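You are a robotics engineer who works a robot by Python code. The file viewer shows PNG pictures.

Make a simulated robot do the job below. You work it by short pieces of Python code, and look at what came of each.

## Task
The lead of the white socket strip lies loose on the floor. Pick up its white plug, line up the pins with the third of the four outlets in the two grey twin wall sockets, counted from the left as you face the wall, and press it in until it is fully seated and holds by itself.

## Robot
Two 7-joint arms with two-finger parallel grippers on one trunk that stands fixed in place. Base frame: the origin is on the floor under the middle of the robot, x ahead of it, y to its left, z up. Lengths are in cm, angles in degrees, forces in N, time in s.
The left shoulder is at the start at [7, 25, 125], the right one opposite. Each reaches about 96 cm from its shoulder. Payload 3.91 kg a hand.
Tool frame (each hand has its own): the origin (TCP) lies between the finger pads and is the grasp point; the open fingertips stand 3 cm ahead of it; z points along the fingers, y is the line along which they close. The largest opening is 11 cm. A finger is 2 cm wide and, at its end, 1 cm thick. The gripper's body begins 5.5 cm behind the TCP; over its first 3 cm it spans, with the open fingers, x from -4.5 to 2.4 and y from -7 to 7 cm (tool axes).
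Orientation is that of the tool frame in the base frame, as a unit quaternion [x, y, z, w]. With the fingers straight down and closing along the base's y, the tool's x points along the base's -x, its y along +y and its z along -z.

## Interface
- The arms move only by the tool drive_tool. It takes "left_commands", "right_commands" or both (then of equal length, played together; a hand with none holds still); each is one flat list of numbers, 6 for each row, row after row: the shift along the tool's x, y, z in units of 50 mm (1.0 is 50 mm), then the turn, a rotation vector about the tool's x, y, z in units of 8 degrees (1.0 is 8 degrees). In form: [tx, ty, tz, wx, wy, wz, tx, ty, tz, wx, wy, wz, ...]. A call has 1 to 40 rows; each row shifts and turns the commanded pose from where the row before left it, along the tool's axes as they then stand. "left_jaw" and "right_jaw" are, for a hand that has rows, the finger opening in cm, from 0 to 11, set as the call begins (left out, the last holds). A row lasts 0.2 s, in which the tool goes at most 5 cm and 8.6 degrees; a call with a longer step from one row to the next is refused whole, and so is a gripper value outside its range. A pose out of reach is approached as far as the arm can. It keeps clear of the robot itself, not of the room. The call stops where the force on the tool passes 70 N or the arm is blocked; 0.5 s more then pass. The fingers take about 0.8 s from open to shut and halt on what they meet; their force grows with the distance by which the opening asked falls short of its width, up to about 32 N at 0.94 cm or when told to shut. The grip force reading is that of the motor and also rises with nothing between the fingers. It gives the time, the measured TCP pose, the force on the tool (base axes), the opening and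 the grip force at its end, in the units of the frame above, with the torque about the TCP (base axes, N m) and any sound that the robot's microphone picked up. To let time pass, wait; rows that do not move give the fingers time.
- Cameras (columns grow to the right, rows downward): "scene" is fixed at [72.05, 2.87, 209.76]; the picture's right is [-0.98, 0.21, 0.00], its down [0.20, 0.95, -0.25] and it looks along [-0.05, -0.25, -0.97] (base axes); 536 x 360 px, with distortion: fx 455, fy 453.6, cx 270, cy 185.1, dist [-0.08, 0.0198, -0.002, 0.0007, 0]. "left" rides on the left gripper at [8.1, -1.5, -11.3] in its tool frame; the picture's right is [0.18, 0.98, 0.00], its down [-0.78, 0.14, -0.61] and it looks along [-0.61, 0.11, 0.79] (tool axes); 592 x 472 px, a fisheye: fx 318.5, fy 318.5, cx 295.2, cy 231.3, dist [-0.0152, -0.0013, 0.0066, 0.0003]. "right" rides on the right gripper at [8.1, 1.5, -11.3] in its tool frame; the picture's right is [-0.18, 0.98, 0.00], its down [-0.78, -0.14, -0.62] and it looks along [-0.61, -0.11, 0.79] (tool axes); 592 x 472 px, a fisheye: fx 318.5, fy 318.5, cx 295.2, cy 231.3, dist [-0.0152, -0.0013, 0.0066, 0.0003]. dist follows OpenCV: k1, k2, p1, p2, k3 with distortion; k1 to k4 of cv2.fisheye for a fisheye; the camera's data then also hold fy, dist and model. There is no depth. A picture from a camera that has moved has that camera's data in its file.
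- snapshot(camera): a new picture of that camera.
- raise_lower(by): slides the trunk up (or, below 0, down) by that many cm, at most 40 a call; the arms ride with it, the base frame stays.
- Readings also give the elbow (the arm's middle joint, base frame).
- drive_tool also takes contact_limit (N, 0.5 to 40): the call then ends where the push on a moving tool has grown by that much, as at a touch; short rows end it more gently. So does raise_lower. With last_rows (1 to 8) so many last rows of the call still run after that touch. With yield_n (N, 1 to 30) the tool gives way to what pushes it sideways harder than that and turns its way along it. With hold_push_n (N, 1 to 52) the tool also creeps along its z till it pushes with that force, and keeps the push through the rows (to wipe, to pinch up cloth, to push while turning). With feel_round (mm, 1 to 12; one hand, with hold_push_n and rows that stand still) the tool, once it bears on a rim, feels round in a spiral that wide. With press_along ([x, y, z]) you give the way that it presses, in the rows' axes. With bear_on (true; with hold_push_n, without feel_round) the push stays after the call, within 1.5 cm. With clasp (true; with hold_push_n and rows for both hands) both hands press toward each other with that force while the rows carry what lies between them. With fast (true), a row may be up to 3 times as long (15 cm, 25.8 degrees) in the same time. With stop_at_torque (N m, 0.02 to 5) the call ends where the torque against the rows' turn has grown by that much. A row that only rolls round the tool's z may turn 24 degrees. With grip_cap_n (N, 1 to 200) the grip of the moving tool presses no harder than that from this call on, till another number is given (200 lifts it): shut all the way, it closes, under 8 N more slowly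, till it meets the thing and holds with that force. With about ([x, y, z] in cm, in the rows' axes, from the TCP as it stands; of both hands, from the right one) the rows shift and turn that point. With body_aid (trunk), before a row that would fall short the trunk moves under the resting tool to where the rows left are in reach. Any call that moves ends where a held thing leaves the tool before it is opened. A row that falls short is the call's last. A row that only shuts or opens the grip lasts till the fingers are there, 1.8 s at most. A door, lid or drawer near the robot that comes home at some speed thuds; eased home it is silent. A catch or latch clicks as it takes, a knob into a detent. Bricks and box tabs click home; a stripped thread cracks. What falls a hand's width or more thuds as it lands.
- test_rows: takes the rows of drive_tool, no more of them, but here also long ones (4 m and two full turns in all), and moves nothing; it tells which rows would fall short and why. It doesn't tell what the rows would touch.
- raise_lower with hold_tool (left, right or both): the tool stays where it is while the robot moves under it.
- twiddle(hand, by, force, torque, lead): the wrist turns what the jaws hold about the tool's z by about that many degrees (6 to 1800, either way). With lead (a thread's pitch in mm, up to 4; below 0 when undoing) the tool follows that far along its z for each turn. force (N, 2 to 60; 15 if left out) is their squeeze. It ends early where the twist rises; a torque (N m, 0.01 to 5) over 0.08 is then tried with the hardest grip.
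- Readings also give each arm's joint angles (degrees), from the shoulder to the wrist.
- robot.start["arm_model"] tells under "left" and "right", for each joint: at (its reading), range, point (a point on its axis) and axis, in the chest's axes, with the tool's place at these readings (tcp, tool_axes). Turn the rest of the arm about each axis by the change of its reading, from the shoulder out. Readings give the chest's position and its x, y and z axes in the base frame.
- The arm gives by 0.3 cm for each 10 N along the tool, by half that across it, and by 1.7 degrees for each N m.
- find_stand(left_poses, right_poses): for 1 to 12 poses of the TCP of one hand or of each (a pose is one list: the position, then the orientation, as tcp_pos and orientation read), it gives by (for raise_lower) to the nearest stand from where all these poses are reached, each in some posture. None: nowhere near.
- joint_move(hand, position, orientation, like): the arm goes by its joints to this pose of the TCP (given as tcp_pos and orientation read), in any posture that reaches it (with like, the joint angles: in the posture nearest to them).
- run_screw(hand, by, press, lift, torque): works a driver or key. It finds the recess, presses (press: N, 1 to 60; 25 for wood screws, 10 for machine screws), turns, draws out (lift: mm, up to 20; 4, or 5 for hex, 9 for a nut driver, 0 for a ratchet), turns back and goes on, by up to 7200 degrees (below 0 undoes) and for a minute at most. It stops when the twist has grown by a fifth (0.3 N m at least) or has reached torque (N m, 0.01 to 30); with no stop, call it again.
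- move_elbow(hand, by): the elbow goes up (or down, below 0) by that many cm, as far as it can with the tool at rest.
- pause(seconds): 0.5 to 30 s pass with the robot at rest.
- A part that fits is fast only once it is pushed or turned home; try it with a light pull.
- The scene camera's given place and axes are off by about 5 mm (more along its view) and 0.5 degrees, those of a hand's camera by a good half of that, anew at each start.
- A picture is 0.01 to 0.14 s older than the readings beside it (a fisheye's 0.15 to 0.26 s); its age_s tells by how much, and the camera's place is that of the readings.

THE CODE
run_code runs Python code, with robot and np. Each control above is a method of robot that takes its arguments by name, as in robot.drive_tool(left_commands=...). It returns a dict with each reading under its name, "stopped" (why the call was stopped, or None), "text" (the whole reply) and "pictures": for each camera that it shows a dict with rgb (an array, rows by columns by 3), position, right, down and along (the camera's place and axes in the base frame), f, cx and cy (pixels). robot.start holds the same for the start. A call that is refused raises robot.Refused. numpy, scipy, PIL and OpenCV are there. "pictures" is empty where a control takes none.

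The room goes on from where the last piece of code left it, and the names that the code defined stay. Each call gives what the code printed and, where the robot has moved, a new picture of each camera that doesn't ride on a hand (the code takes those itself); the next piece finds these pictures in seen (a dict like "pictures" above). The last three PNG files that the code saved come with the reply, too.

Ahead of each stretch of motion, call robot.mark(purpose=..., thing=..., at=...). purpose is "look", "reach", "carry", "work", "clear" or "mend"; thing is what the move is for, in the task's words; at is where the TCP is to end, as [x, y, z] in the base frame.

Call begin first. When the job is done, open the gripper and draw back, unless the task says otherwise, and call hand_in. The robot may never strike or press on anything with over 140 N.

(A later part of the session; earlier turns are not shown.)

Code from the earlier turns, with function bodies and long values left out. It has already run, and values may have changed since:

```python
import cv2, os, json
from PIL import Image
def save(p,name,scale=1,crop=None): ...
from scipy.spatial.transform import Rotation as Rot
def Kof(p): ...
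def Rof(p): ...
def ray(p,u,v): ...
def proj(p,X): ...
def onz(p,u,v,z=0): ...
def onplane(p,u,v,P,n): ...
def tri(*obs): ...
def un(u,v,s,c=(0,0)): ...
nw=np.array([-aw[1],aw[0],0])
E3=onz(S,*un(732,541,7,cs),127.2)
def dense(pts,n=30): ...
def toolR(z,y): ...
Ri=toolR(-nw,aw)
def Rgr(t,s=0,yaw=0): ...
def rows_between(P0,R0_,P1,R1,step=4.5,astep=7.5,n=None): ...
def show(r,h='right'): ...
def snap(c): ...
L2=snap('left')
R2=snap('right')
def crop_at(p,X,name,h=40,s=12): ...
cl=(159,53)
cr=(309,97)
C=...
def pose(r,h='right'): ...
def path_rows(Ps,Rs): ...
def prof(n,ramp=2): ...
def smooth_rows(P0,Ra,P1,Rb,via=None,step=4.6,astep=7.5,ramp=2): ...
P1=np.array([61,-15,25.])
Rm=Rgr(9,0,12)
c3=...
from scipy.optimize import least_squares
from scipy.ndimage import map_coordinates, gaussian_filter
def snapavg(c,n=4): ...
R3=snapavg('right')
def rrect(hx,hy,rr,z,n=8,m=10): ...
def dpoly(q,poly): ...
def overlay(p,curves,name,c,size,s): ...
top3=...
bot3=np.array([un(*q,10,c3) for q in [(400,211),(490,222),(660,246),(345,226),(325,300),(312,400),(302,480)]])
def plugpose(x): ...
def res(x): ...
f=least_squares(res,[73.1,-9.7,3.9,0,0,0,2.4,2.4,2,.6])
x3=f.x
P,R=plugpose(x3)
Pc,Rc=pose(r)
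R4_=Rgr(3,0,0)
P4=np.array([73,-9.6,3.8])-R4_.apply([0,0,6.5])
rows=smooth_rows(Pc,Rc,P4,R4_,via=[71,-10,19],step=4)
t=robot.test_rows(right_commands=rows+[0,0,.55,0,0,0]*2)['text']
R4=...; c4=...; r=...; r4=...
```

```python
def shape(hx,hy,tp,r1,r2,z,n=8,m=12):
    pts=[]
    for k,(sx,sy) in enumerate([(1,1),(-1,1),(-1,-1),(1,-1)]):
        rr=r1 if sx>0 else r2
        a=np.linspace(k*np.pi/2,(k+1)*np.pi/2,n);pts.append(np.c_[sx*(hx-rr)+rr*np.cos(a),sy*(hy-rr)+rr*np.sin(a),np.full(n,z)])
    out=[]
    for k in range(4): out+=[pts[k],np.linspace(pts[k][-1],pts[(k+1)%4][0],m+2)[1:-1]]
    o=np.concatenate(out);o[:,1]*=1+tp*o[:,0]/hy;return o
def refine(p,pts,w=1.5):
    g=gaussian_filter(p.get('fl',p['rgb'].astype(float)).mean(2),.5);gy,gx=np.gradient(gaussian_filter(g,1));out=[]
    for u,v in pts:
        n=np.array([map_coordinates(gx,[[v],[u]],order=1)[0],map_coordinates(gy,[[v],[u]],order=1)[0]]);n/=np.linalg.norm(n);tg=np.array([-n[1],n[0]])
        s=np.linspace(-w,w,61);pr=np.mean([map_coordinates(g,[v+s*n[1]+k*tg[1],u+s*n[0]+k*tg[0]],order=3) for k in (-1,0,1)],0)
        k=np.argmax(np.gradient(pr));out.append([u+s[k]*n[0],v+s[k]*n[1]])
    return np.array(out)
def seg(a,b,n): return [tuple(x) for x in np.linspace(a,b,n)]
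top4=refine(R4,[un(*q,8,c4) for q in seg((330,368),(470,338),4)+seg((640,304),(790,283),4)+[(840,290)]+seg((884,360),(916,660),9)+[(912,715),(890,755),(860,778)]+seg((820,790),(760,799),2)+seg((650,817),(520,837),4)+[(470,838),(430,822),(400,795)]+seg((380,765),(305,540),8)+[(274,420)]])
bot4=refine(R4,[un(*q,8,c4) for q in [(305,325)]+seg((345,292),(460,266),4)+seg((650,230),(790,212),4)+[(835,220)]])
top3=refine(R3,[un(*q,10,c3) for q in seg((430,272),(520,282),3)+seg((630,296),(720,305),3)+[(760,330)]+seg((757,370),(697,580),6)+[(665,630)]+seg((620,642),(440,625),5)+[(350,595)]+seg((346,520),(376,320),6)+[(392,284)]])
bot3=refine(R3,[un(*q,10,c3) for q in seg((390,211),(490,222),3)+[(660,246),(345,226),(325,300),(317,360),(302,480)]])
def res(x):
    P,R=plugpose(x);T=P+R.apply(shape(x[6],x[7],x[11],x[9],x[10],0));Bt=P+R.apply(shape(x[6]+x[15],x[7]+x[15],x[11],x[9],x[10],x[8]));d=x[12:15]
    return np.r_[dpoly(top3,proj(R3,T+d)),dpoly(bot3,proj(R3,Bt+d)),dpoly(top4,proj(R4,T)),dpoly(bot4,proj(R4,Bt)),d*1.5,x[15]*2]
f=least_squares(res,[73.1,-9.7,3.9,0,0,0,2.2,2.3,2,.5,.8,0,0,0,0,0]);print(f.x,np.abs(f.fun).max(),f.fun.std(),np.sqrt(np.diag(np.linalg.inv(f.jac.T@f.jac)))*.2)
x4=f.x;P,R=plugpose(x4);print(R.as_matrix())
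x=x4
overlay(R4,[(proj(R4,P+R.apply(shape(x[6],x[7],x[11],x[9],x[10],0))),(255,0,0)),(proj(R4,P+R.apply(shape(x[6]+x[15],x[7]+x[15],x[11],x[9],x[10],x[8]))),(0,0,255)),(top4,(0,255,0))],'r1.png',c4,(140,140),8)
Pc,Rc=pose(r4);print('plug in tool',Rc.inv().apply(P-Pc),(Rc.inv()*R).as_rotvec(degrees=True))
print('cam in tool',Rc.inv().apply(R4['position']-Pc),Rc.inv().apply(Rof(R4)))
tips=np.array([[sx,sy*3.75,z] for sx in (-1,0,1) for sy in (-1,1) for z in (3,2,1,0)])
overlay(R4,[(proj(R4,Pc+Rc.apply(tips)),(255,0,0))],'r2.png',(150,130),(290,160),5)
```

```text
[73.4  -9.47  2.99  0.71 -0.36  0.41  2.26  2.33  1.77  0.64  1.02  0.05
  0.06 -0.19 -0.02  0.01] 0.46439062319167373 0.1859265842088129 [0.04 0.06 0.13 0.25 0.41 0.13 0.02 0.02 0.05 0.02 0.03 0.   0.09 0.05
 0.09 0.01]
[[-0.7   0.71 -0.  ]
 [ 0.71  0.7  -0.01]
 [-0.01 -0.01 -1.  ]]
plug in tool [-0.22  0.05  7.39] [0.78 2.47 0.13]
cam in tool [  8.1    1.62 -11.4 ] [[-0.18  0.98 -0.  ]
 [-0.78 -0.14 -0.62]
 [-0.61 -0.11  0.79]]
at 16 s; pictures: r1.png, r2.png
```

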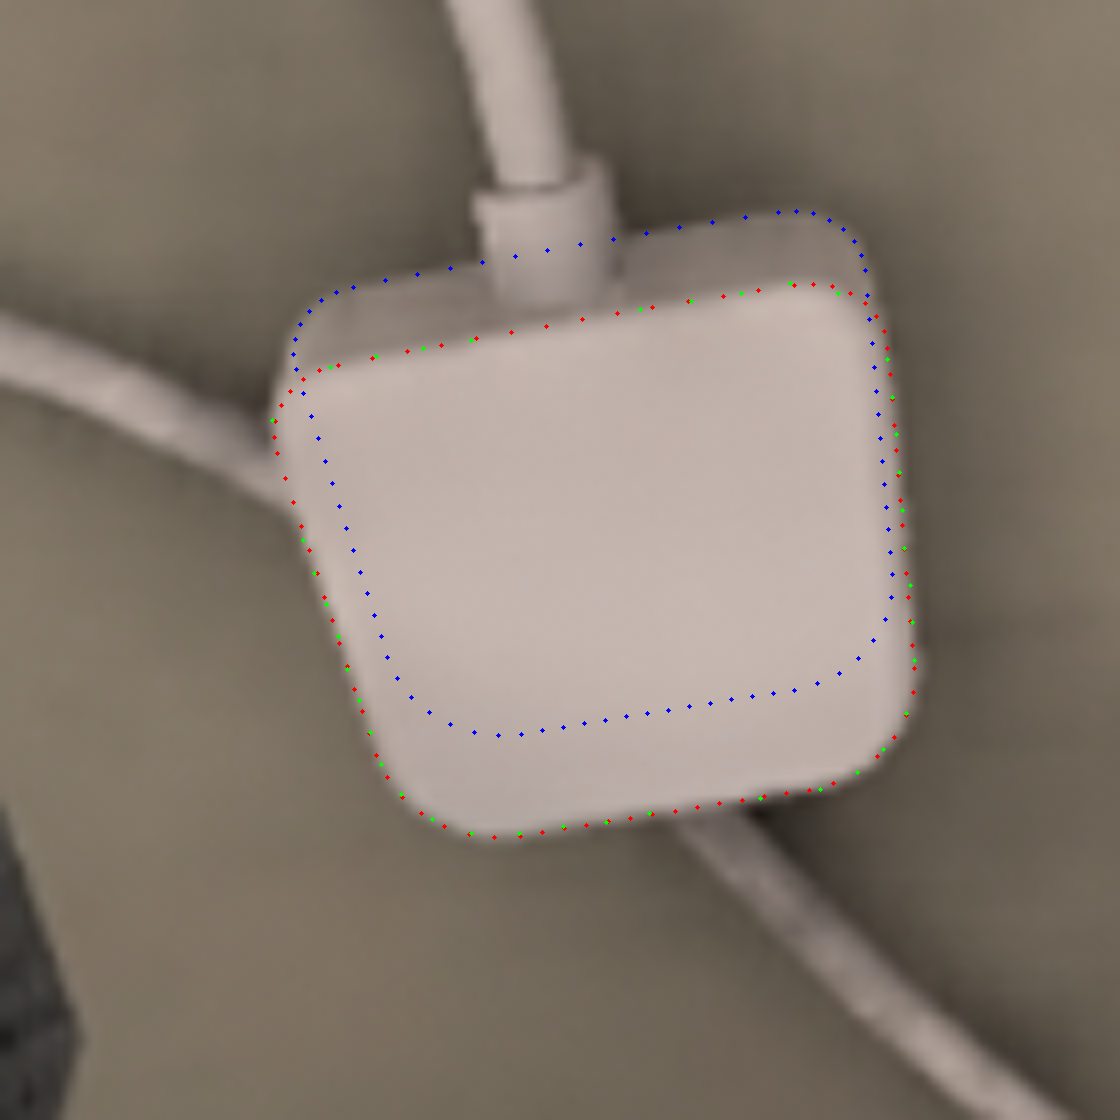

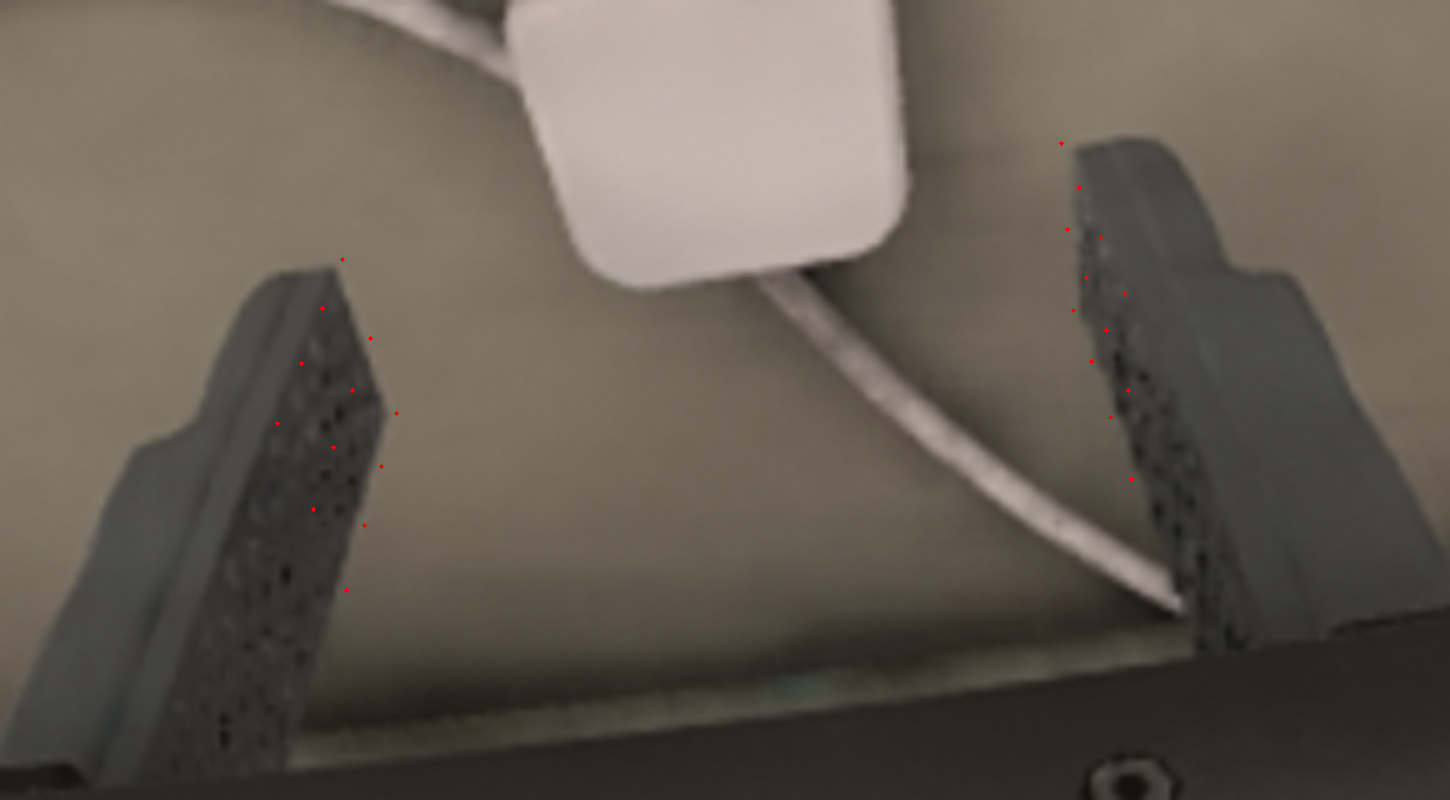

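```python
def blob(p,u,v,w=4):
    g=p.get('fl',p['rgb'].astype(float)).mean(2)
    for _ in range(2):
        iu,iv=int(round(u)),int(round(v));a=g[iv-w:iv+w+1,iu-w:iu+w+1];bg=np.percentile(a,75);wt=np.clip(bg-a-.25*(bg-a.min()),0,None)
        yy,xx=np.mgrid[-w:w+1,-w:w+1];u=iu+(wt*xx).sum()/wt.sum();v=iv+(wt*yy).sum()/wt.sum()
    return u,v
h3=[blob(R3,*un(*q,2),5) for q in [(316,152),(355,147),(341,188)]];h4=[blob(R4,*un(*q,2),4) for q in [(9,359),(31,348),(43,393)]]
H=[tri((R3,*a),(R4,*b)) for a,b in zip(h3,h4)];print(H);H=np.array([h[0] for h in H]);print(np.linalg.norm(H[0]-H[1]),np.linalg.norm((H[0]+H[1])/2-H[2]))
def rect(p,z,x0=48,x1=88,y0=-28,y1=0,s=25):
    X,Y=np.meshgrid(np.arange(x0,x1,1/s),np.arange(y0,y1,1/s));uv=proj(p,np.c_[X.ravel(),Y.ravel(),np.full(X.size,z)]).astype(np.float32)
    g=cv2.remap(p['rgb'],uv[:,0].reshape(X.shape),uv[:,1].reshape(X.shape),cv2.INTER_CUBIC)[:,:,2].astype(float);return g
def nrm(g): return np.clip((g-gaussian_filter(g,30))*3+110,0,255)
for pa,pb,nm in ((R3,R4,'34'),(R2,R4,'24'),(R2,R3,'23'),(L2,R4,'L4'),(L2,R3,'L3')):
    sc_=[]
    for z in np.arange(-1.5,2.1,.5):
        a=nrm(rect(pa,z,52,70,-24,-4));b=nrm(rect(pb,z,52,70,-24,-4));sh=cv2.phaseCorrelate(a,b)[0];sc_.append((float(z),round(np.corrcoef(a.ravel(),b.ravel())[0,1],2)))
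    print(nm,sc_)
Image.fromarray(np.dstack([nrm(rect(R3,.33)),nrm(rect(R4,.33)),nrm(rect(L2,.33))]).astype(np.uint8)).save('rect.png')
for _ in range(3):
    q=robot.snapshot(camera='right');print(q['pictures']['right']['position'],q['text'][:300])
```

```text
[(array([ 50.89, -25.46,   2.19]), [0.07, 0.07]), (array([ 52.51, -23.82,   2.22]), [0.07, 0.07]), (array([ 53.38, -26.3 ,   2.22]), [0.07, 0.07])]
2.3019325699575894 2.3570507457439134
34 [(-1.5, np.float64(0.17)), (-1.0, np.float64(0.31)), (-0.5, np.float64(0.41)), (0.0, np.float64(0.42)), (0.5, np.float64(0.37)), (1.0, np.float64(0.31)), (1.5, np.float64(0.27)), (2.0, np.float64(0.24))]
24 [(-1.5, np.float64(0.1)), (-1.0, np.float64(0.2)), (-0.5, np.float64(0.35)), (0.0, np.float64(0.41)), (0.5, np.float64(0.34)), (1.0, np.float64(0.29)), (1.5, np.float64(0.26)), (2.0, np.float64(0.23))]
23 [(-1.5, np.float64(0.31)), (-1.0, np.float64(0.41)), (-0.5, np.float64(0.49)), (0.0, np.float64(0.54)), (0.5, np.float64(0.56)), (1.0, np.float64(0.53)), (1.5, np.float64(0.46)), (2.0, np.float64(0.38))]
L4 [(-1.5, np.float64(-0.12)), (-1.0, np.float64(-0.1)), (-0.5, np.float64(-0.07)), (0.0, np.float64(-0.04)), (0.5, np.float64(0.03)), (1.0, np.float64(0.09)), (1.5, np.float64(0.14)), (2.0, np.float64(0.15))]
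L3 [(-1.5, np.float64(0.13)), (-1.0, np.float64(0.14)), (-0.5, np.float64(0.16)), (0.0, np.float64(0.19)), (0.5, np.float64(0.22)), (1.0, np.float64(0.26)), (1.5, np.float64(0.31)), (2.0, np.float64(0.37))]
[68.02 -1.8  21.35] taken
[68.02 -1.8  21.35] taken
[68.02 -1.8  21.35] taken
at 16 s; pictures: rect.png
```

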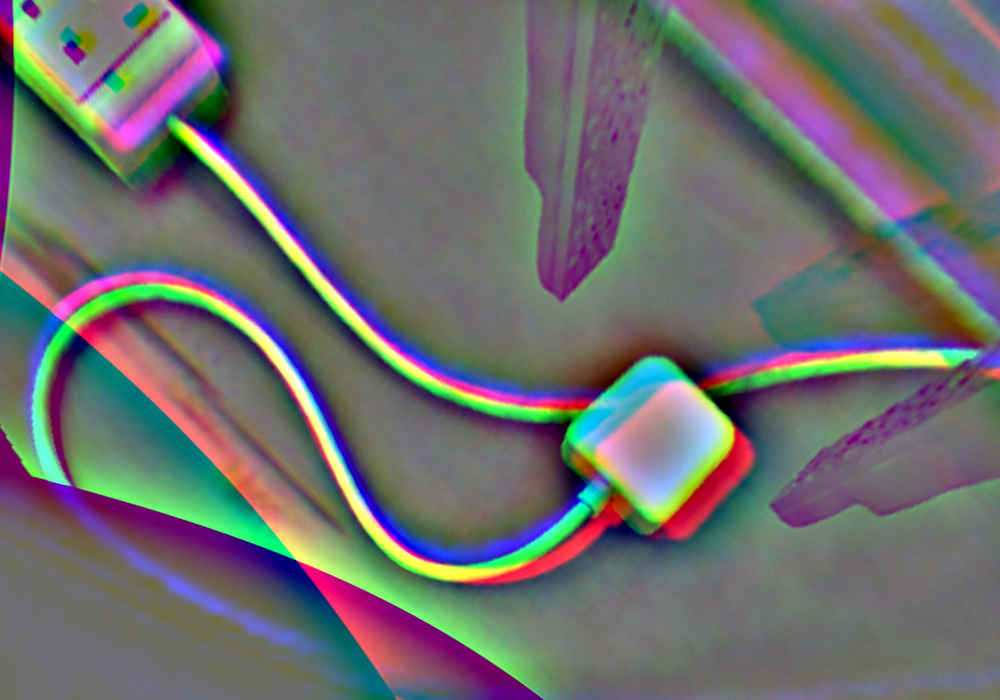

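```python
Pc,Rc=pose(r4)
Pg=Pc+Rc.apply([-0.08,0.1,5.33]);Rg=Rc*Rot.from_rotvec([0.4,2.6,0.1],degrees=True)
rows=smooth_rows(Pc,Rc,Pg,Rg,step=1.6,ramp=1)
t=robot.test_rows(right_commands=rows)['text'];print(len(rows)//6,t,Pg)
if t.startswith('every'):
    robot.mark(purpose='reach',thing='white plug',at=[float(v) for v in Pg])
    r=robot.drive_tool(right_commands=rows,right_jaw=6.5,contact_limit=8);show(r);r5=r
    R5=snapavg('right');c5=(190,100);save(R5,'r1.png',6,(190,100,400,280))
```

```text
5 every row is in reach [73.27 -9.26  5.04]
stopped: None | clock 18.3
  right_tcp_pos [73.21, -9.51, 4.92]
  right_orientation [0.386, 0.923, -0.003, 0.0]
  right_contact_force [0.4, 0.5, 0.2]
  right_torque [0.0, -0.01, 0.02]
  right_grip_width 6.5
  right_grip_force 0.1
  right_joint angles [69.8, 1.1, -114.4, 29.8, -78.9, 60.3, -104.4]
  right_elbow [44.23, -23.7, 42.38]
  right joints allow a turn about the tool's z of [280.0, -60.0]
  trunk travel left (down, up) [-0.5, 93.5]
  chest position [0.19, -0.04, 56.84]
at 18 s; pictures: scene, r1.png
```

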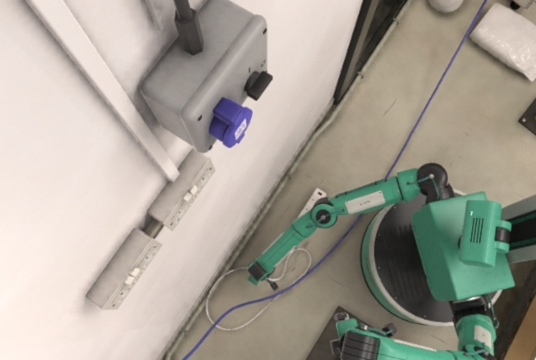

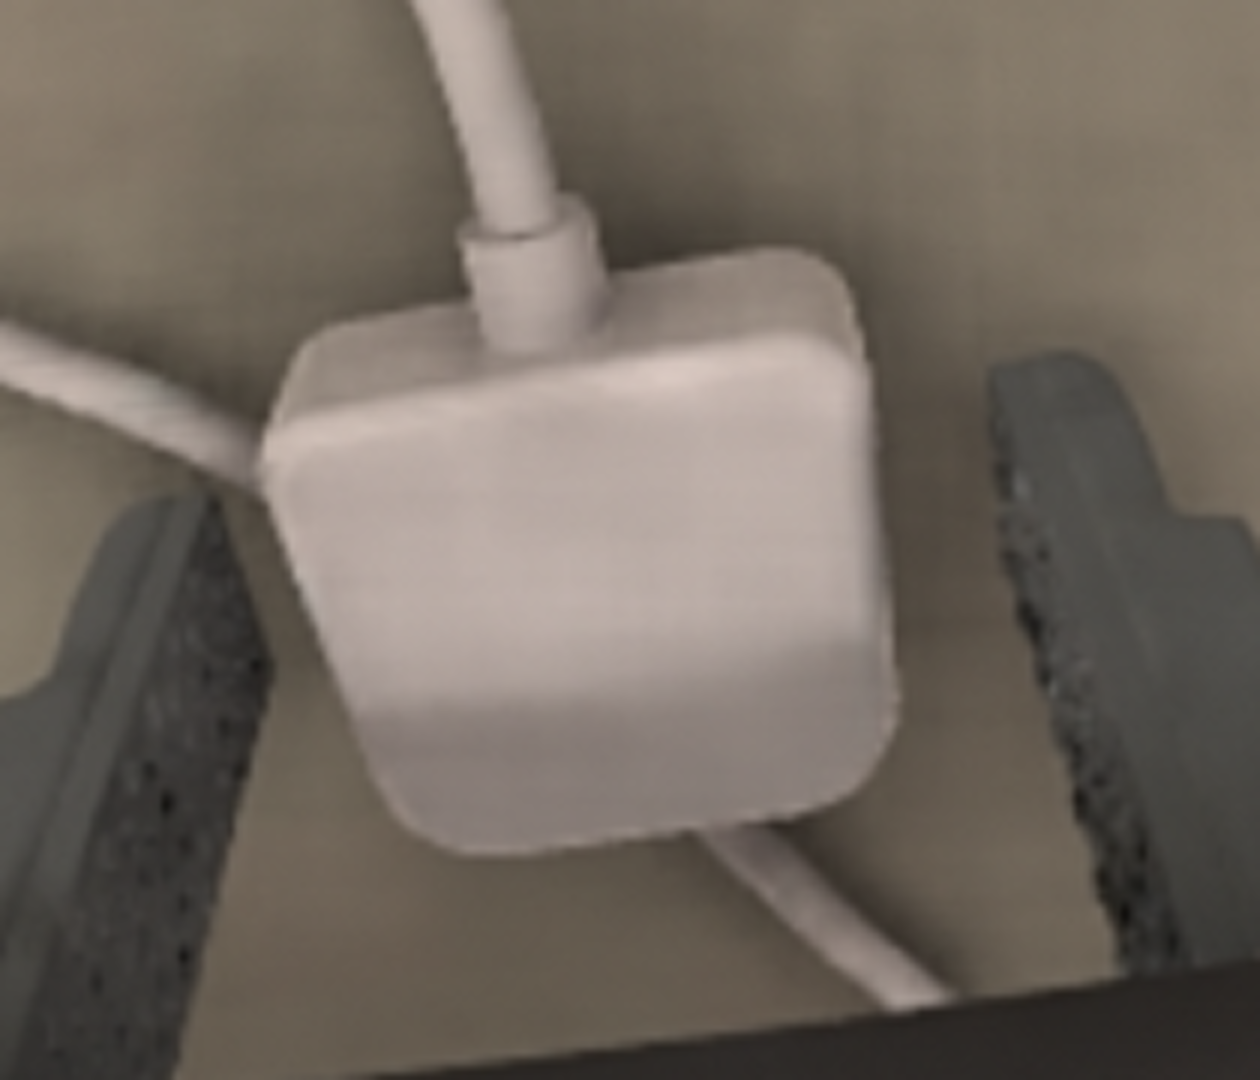

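```python
top5=refine(R5,[un(*q,6,c5) for q in seg((320,415),(470,382),4)+seg((620,357),(770,335),4)+seg((872,440),(896,690),8)+[(890,750),(865,787),(830,808)]+seg((680,830),(520,853),5)+[(460,853),(420,836),(392,808)]+seg((370,760),(275,520),8)]])
bot5=refine(R5,[un(*q,6,c5) for q in [(305,347)]+seg((340,325),(450,301),4)+seg((630,268),(770,247),4)+[(820,258)]])
def res(x):
    P,R=plugpose(x);T=P+R.apply(shape(x[6],x[7],x[11],x[9],x[10],0));Bt=P+R.apply(shape(x[6]+x[15],x[7]+x[15],x[11],x[9],x[10],x[8]));d=x[12:15];e=x[16:19]
    return np.r_[dpoly(top3,proj(R3,T+d)),dpoly(bot3,proj(R3,Bt+d)),dpoly(top4,proj(R4,T+e)),dpoly(bot4,proj(R4,Bt+e)),dpoly(top5,proj(R5,T)),dpoly(bot5,proj(R5,Bt)),d*1.2,e*1.2,x[15]*2]
f=least_squares(res,np.r_[x4,0,0,0]);print(f.x,np.abs(f.fun).max(),f.fun.std());x5=f.x
P,R=plugpose(x5);Pc,Rc=pose(r5);print('plug in tool',Rc.inv().apply(P-Pc),(Rc.inv()*R).as_rotvec(degrees=True))
print('cam in tool',Rc.inv().apply(R5['position']-Pc), 'plug from cam + nominal',Rc.inv().apply(P-R5['position'])+[8.1,1.5,-11.3])
print(R4['position'],R5['position'])
for q in [(212,482),(274,665),(988,368)]:
    print(Rc.inv().apply(onplane(R5,*un(*q,6,c5),R5['position']+Rc.apply([0,0,14.3]),Rc.apply([0,0,1]))-R5['position'])+[8.1,1.5,-11.3])
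```

```text
Traceback (most recent call last):
  File "code16", line 2
    top5=refine(R5,[un(*q,6,c5) for q in seg((320,415),(470,382),4)+seg((620,357),(770,335),4)+seg((872,440),(896,690),8)+[(890,750),(865,787),(830,808)]+seg((680,830),(520,853),5)+[(460,853),(420,836),(392,808)]+seg((370,760),(275,520),8)]])
                                                                                                                                                                                                                                                ^
SyntaxError: closing parenthesis ']' does not match opening parenthesis '('
at 18 s; pictures: none, as the robot has not moved
```

```python
top5=refine(R5,[un(*q,6,c5) for q in seg((320,415),(470,382),4)+seg((620,357),(770,335),4)+seg((872,440),(896,690),8)+[(890,750),(865,787),(830,808)]+seg((680,830),(520,853),5)+[(460,853),(420,836),(392,808)]+seg((370,760),(275,520),8)])
bot5=refine(R5,[un(*q,6,c5) for q in [(305,347)]+seg((340,325),(450,301),4)+seg((630,268),(770,247),4)+[(820,258)]])
def res(x):
    P,R=plugpose(x);T=P+R.apply(shape(x[6],x[7],x[11],x[9],x[10],0));Bt=P+R.apply(shape(x[6]+x[15],x[7]+x[15],x[11],x[9],x[10],x[8]));d=x[12:15];e=x[16:19]
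    return np.r_[dpoly(top3,proj(R3,T+d)),dpoly(bot3,proj(R3,Bt+d)),dpoly(top4,proj(R4,T+e)),dpoly(bot4,proj(R4,Bt+e)),dpoly(top5,proj(R5,T)),dpoly(bot5,proj(R5,Bt)),d*1.2,e*1.2,x[15]*2]
f=least_squares(res,np.r_[x4,0,0,0]);print(f.x,np.abs(f.fun).max(),f.fun.std());x5=f.x
P,R=plugpose(x5);Pc,Rc=pose(r5);print('plug in tool',Rc.inv().apply(P-Pc),(Rc.inv()*R).as_rotvec(degrees=True))
print('cam in tool',Rc.inv().apply(R5['position']-Pc), 'plug from cam + nominal',Rc.inv().apply(P-R5['position'])+[8.1,1.5,-11.3])
print(R4['position'],R5['position'])
for q in [(212,482),(274,665),(988,368)]:
    print(Rc.inv().apply(onplane(R5,*un(*q,6,c5),R5['position']+Rc.apply([0,0,14.3]),Rc.apply([0,0,1]))-R5['position'])+[8.1,1.5,-11.3])
```

```text
[73.1  -9.57  3.58  0.22 -0.8   0.07  2.21  2.27  1.67  0.62  1.01  0.04
 -0.03 -0.06  0.01  0.03  0.19  0.26 -0.2 ] 0.9103234986611569 0.24876022628393135
plug in tool [ 0.04 -0.12  1.34] [-0.1  -0.66 -0.14]
cam in tool [  8.11   1.57 -11.44] plug from cam + nominal [ 0.03 -0.19  1.48]
[68.02 -1.8  21.35] [68.66 -2.57 16.33]
[ 1.1  -3.43  3.  ]
[-0.85 -3.43  3.  ]
[0.97 3.24 3.  ]
at 18 s; pictures: none, as the robot has not moved
```

```python
robot.mark(purpose='reach',thing='white plug',at=[73.2,-9.5,5.2])
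r=robot.drive_tool(right_commands=[0,-.08/5,-.28/5,0,-.3/8,0])
r=robot.drive_tool(right_commands=[0]*6,right_jaw=0);show(r);r6=r
R6=snapavg('right');save(R6,'r1.png',6,(190,100,400,280))
```

```text
stopped: None | clock 20.1
  right_tcp_pos [73.32, -9.54, 5.27]
  right_orientation [0.386, 0.923, -0.003, 0.002]
  right_contact_force [-0.3, 0.3, 1.0]
  right_mean force [-0.18, -0.21, 0.28]
  right_torque [-0.02, 0.0, 0.02]
  right_grip_width 4.55
  right_grip_force 32.8
  right_joint angles [70.3, 1.6, -114.7, 31.1, -79.3, 60.2, -103.4]
  right_elbow [44.46, -24.3, 42.52]
  right joints allow a turn about the tool's z of [280.0, -60.0]
  trunk travel left (down, up) [-0.5, 93.5]
  chest position [0.19, -0.04, 56.84]
at 20 s; pictures: scene, r1.png
```

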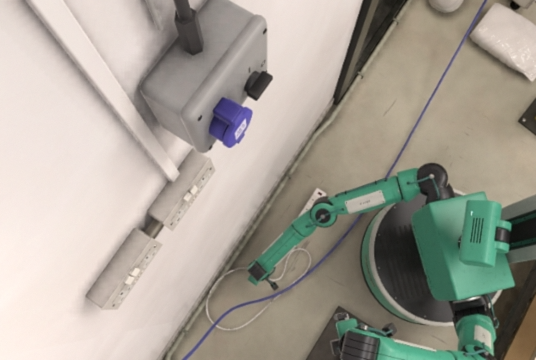

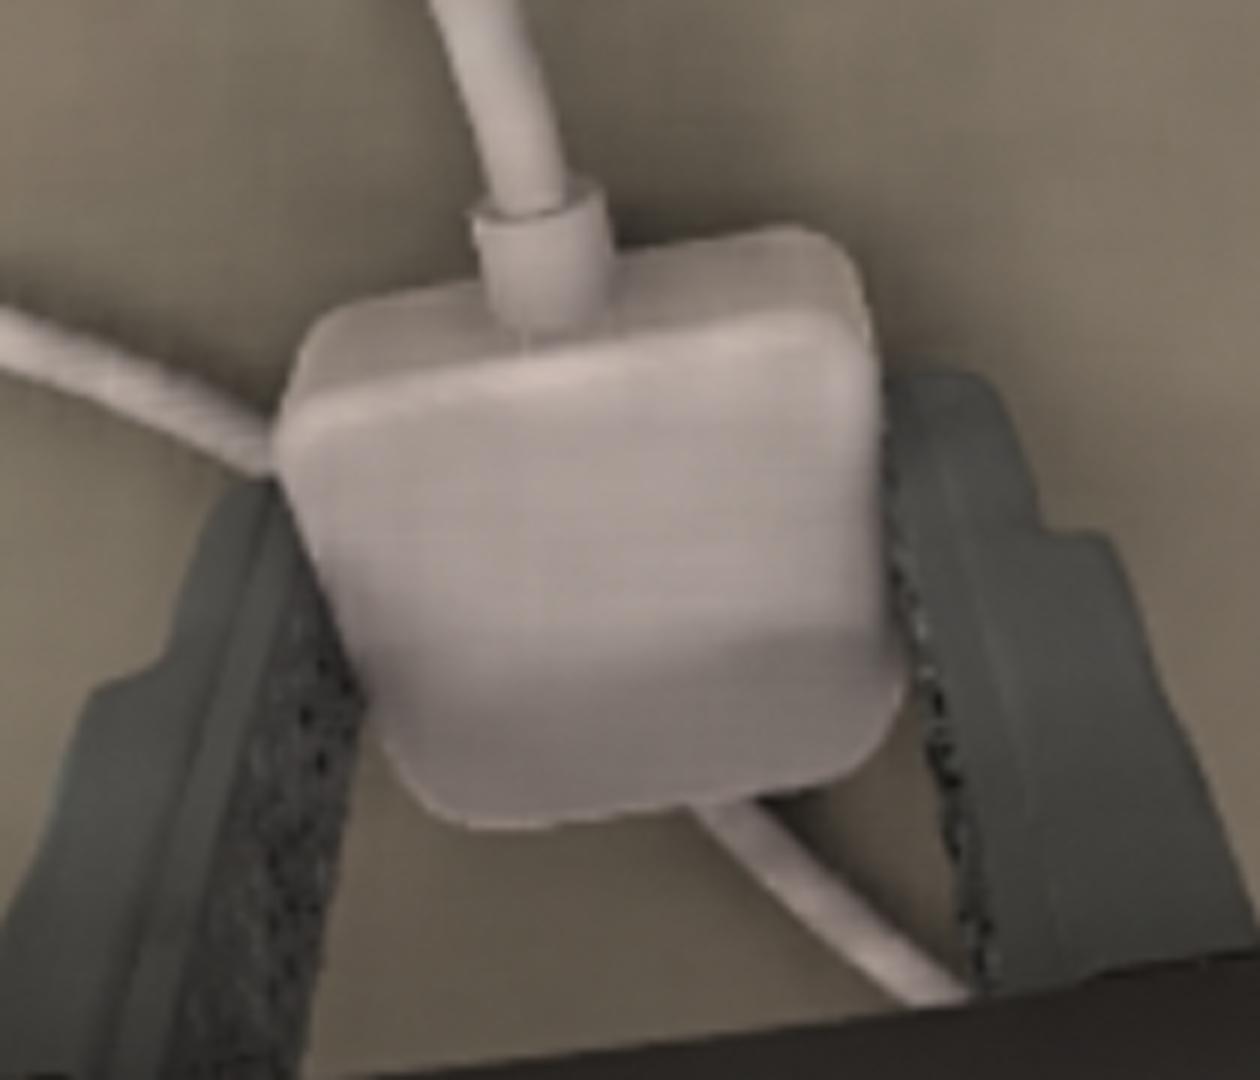

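```python
Pc,Rc=pose(r6)
P7=E3+nw*12.5;P7[2]=50.5
n=17;s=prof(n,3);rv=(Rc.inv()*Ri).as_rotvec()
so=np.r_[0,prof(n-1,2)]
Ps=[Pc+np.r_[(P7-Pc)[:2]*b,(P7-Pc)[2]*a] for a,b in zip(s,so)];Rs=[Rc*Rot.from_rotvec(rv*b) for b in so]
rows=path_rows(Ps,Rs);print(np.abs(np.array(rows).reshape(-1,6)).max(0))
t=robot.test_rows(right_commands=rows+[0,0,.7,0,0,0]*3)['text'];print(t,P7)
if t.startswith('every'):
    robot.mark(purpose='carry',thing='white plug',at=[float(P7[0]),float(P7[1]),126.1])
    r=robot.drive_tool(right_commands=rows);show(r);r7=r
    R7=snapavg('right');save(R7,'r.png',2);L7=snapavg('left');save(L7,'l.png',2);c7=crop_at(L7,P7-nw*3,'l1.png',35,14)
```

```text
[0.61 0.05 0.64 0.   0.8  0.  ]
every row is in reach [76.28 -7.89 50.5 ]
stopped: None | clock 24.0
  right_tcp_pos [76.07, -7.66, 50.35]
  right_orientation [0.271, 0.651, -0.274, 0.654]
  right_contact_force [0.1, 0.3, -0.9]
  right_torque [0.06, 0.04, -0.02]
  right_grip_width 4.55
  right_grip_force 31.9
  right_joint angles [112.7, -6.6, -137.5, 74.1, -130.1, 99.4, -54.2]
  right_elbow [43.95, -19.4, 70.91]
  right joints allow a turn about the tool's z of [240.0, -120.0]
  trunk travel left (down, up) [-0.5, 93.5]
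  chest position [0.19, -0.02, 56.83]
l1.png origin (102, 141) scale 14
at 24 s; pictures: scene, r.png, l.png, l1.png
```

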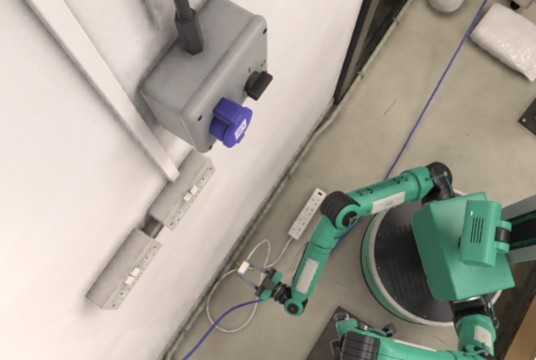

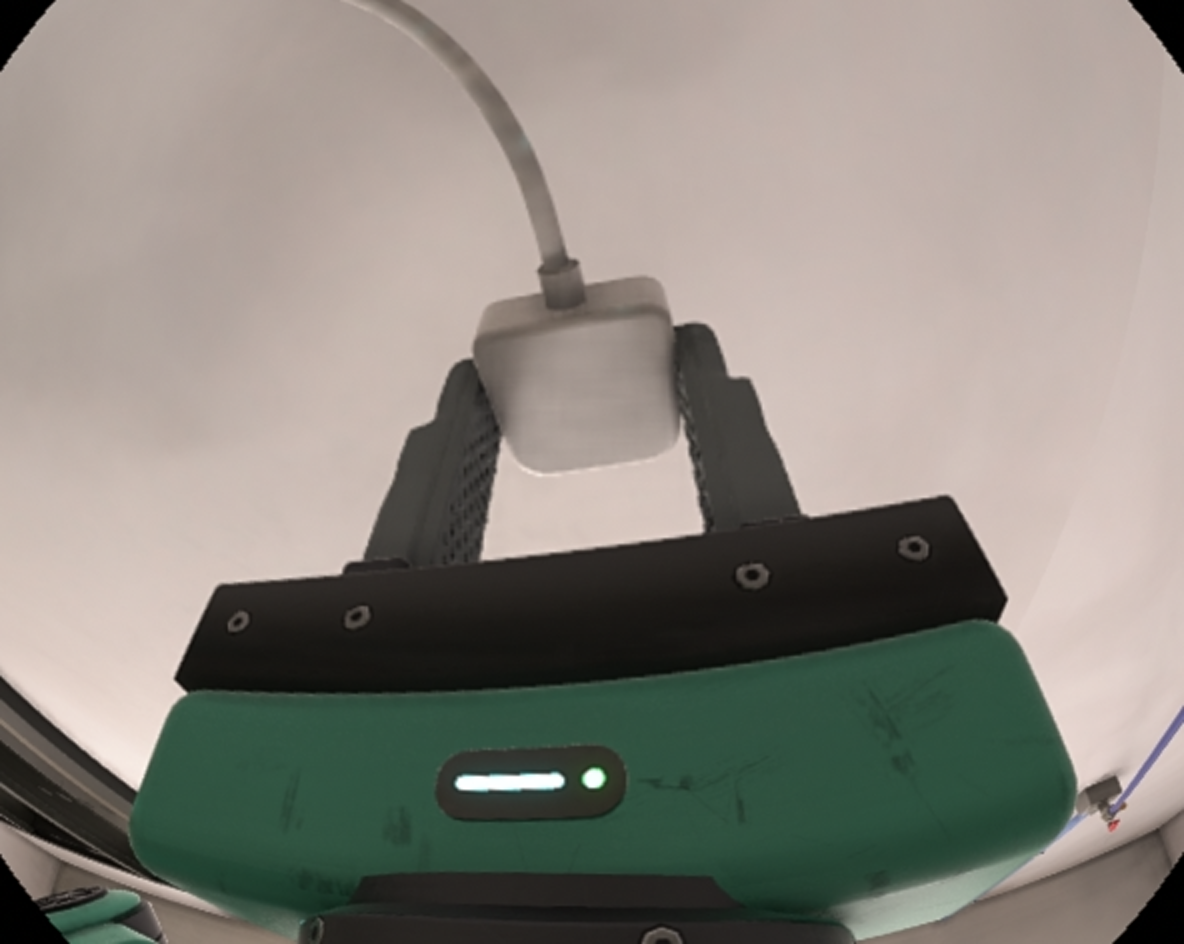

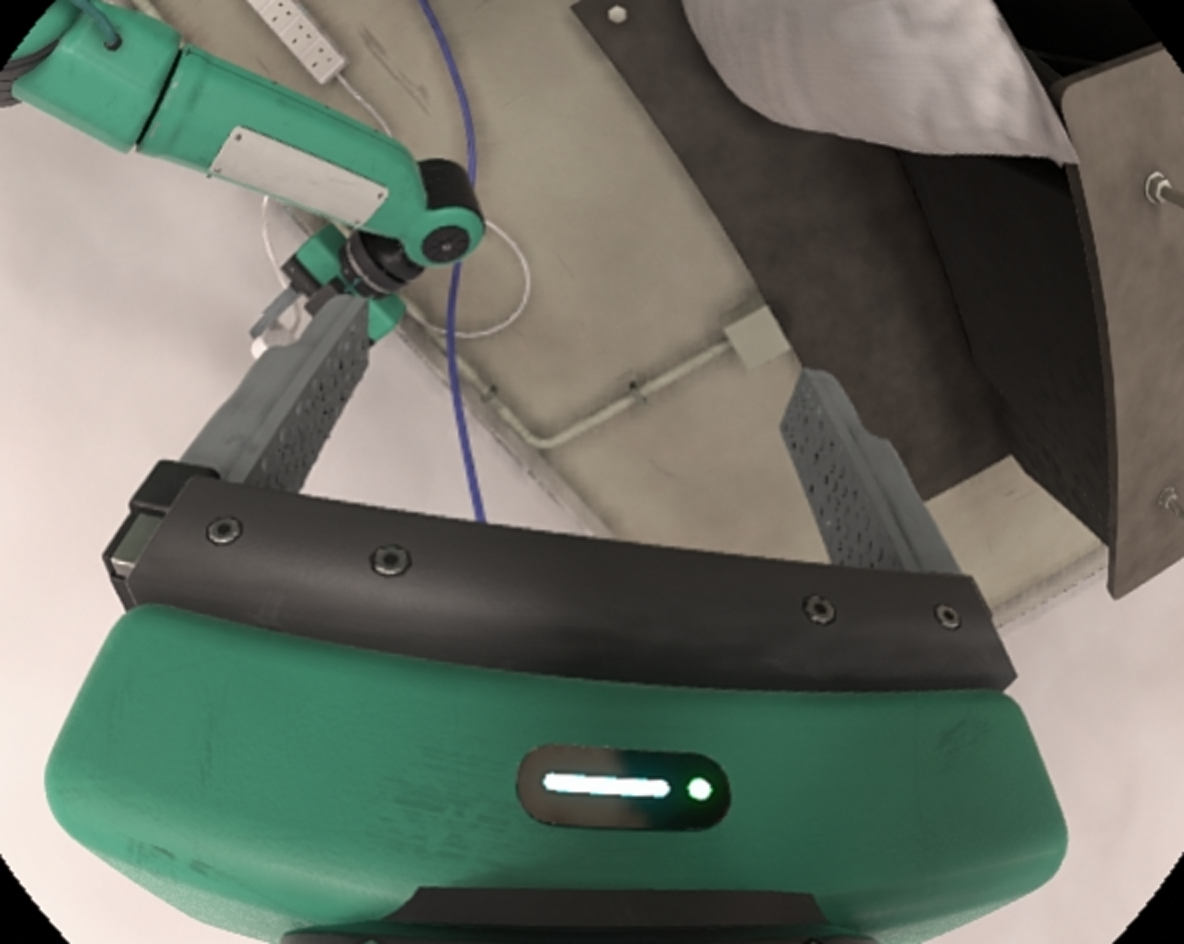

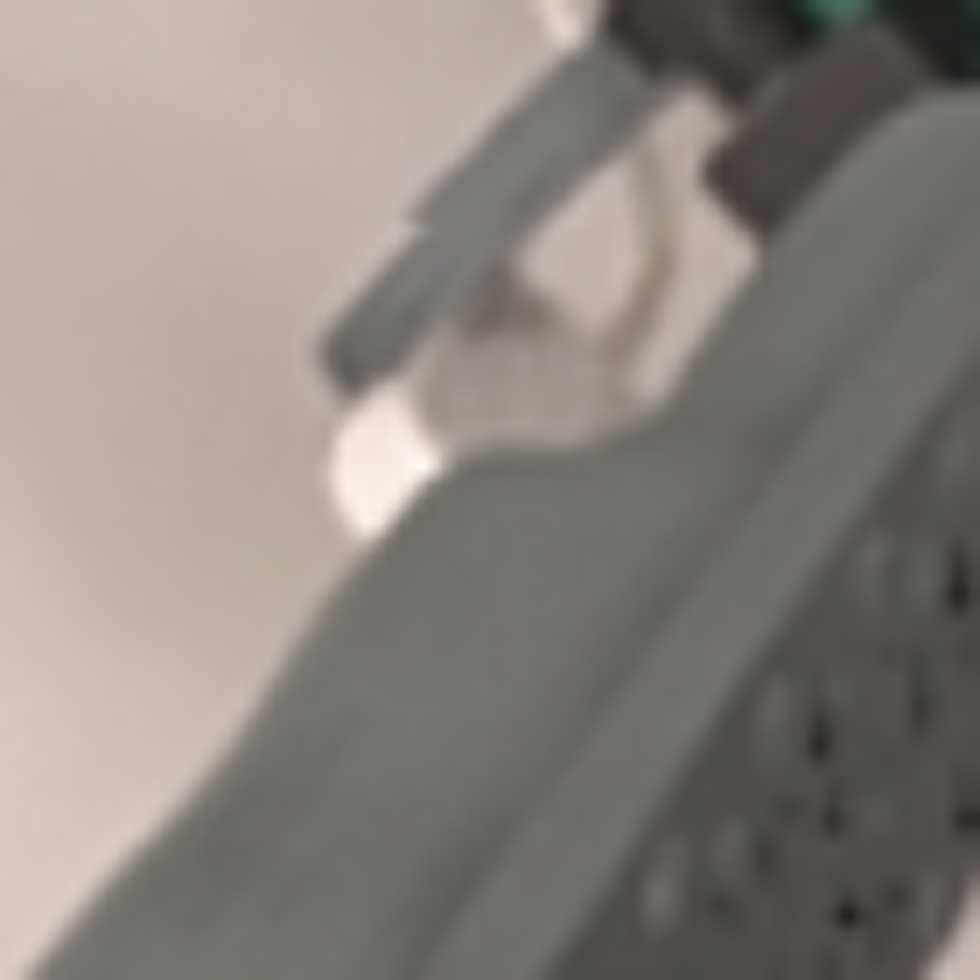

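```python
r=robot.raise_lower(by=40);show(r);r8=r
R8=snapavg('right');save(R8,'r.png',2);S8=snapavg('scene');save(S8,'s1.png',7,(160,170,350,350));L8=snap('left');save(L8,'l.png',4,(60,0,360,240))
```

```text
stopped: None | clock 29.2
  right_tcp_pos [76.08, -7.58, 90.3]
  right_orientation [0.272, 0.652, -0.273, 0.653]
  right_contact_force [0.5, 0.2, -1.7]
  right_torque [0.06, -0.02, 0.02]
  right_grip_width 4.55
  right_grip_force 32.4
  right_joint angles [112.6, -6.4, -137.3, 74.6, -130.3, 99.7, -54.0]
  right_elbow [44.1, -19.3, 110.83]
  trunk travel left (down, up) [-40.5, 53.5]
  chest position [0.44, 0.16, 97.03]
at 29 s; pictures: scene, r.png, s1.png, l.png
```

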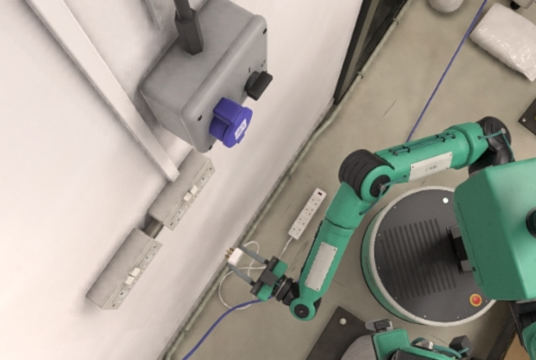

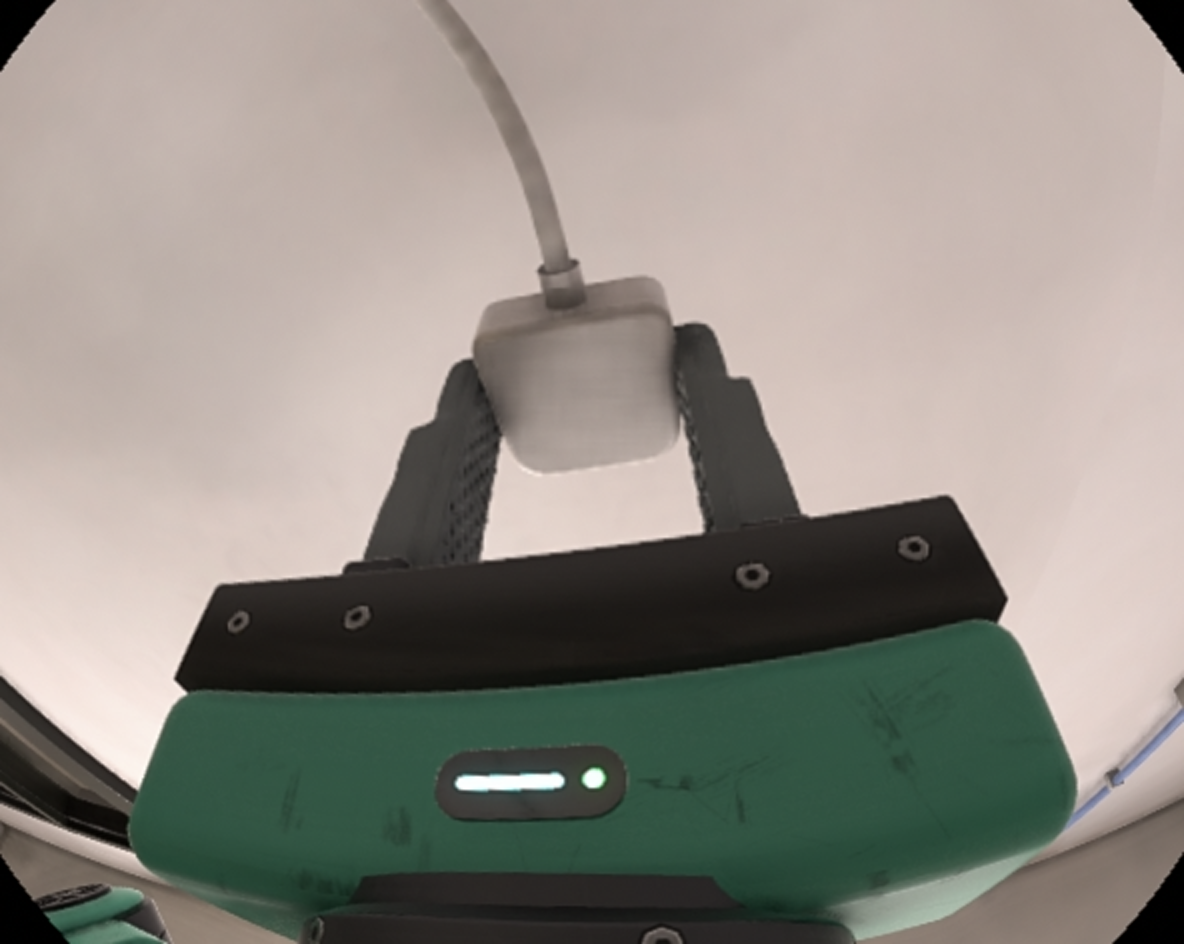

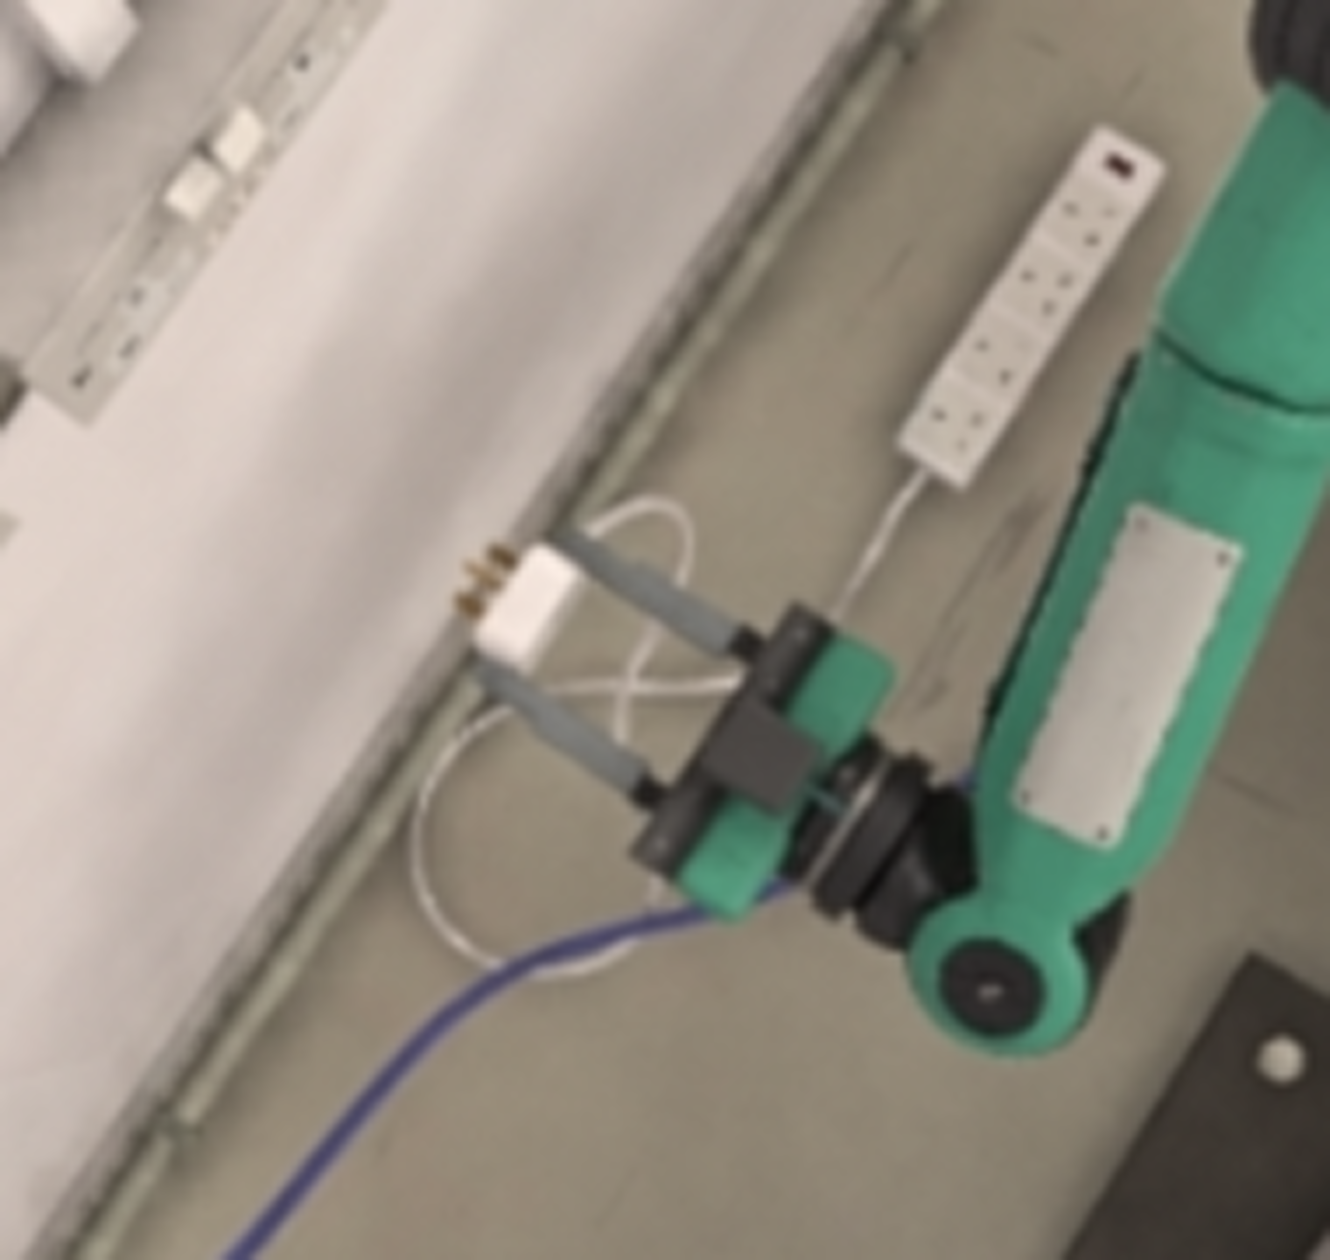

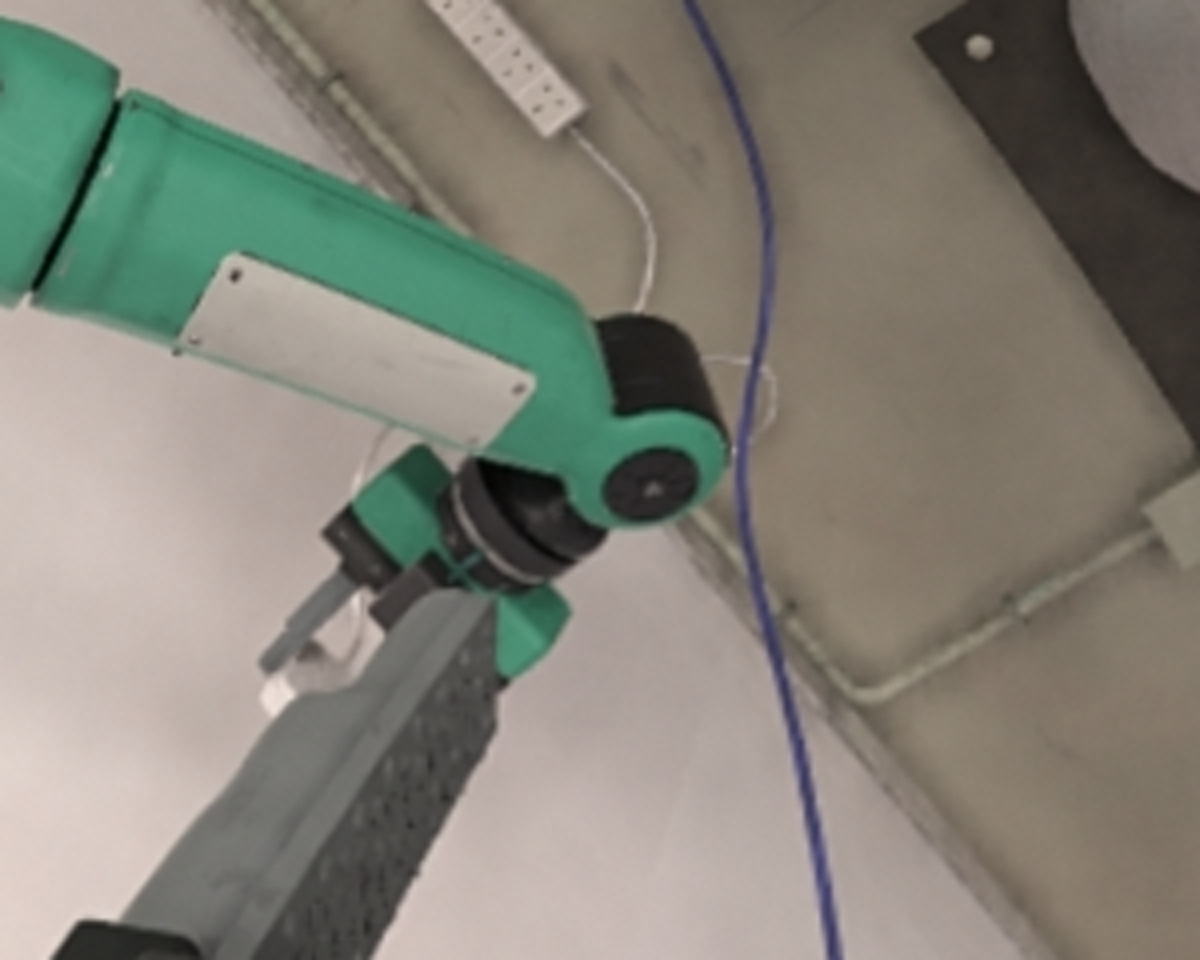

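```python
r=robot.raise_lower(by=35.6);show(r);r9=r
R9=snapavg('right',6);save(R9,'r.png',2);S9=snapavg('scene',6);save(S9,'s1.png',7,(140,170,340,330));save(R9,'r1.png',5,(110,60,420,270))
```

```text
stopped: None | clock 34.2
  right_tcp_pos [76.2, -7.65, 125.98]
  right_orientation [0.27, 0.652, -0.273, 0.654]
  right_contact_force [0.1, -0.2, -0.3]
  right_torque [0.04, -0.01, 0.0]
  right_grip_width 4.55
  right_grip_force 31.8
  right_joint angles [112.8, -6.4, -137.3, 74.8, -130.1, 99.8, -53.9]
  right_elbow [44.46, -19.21, 146.43]
  trunk travel left (down, up) [-76.1, 17.9]
  chest position [0.67, 0.12, 132.39]
at 34 s; pictures: scene, r.png, s1.png, r1.png
```

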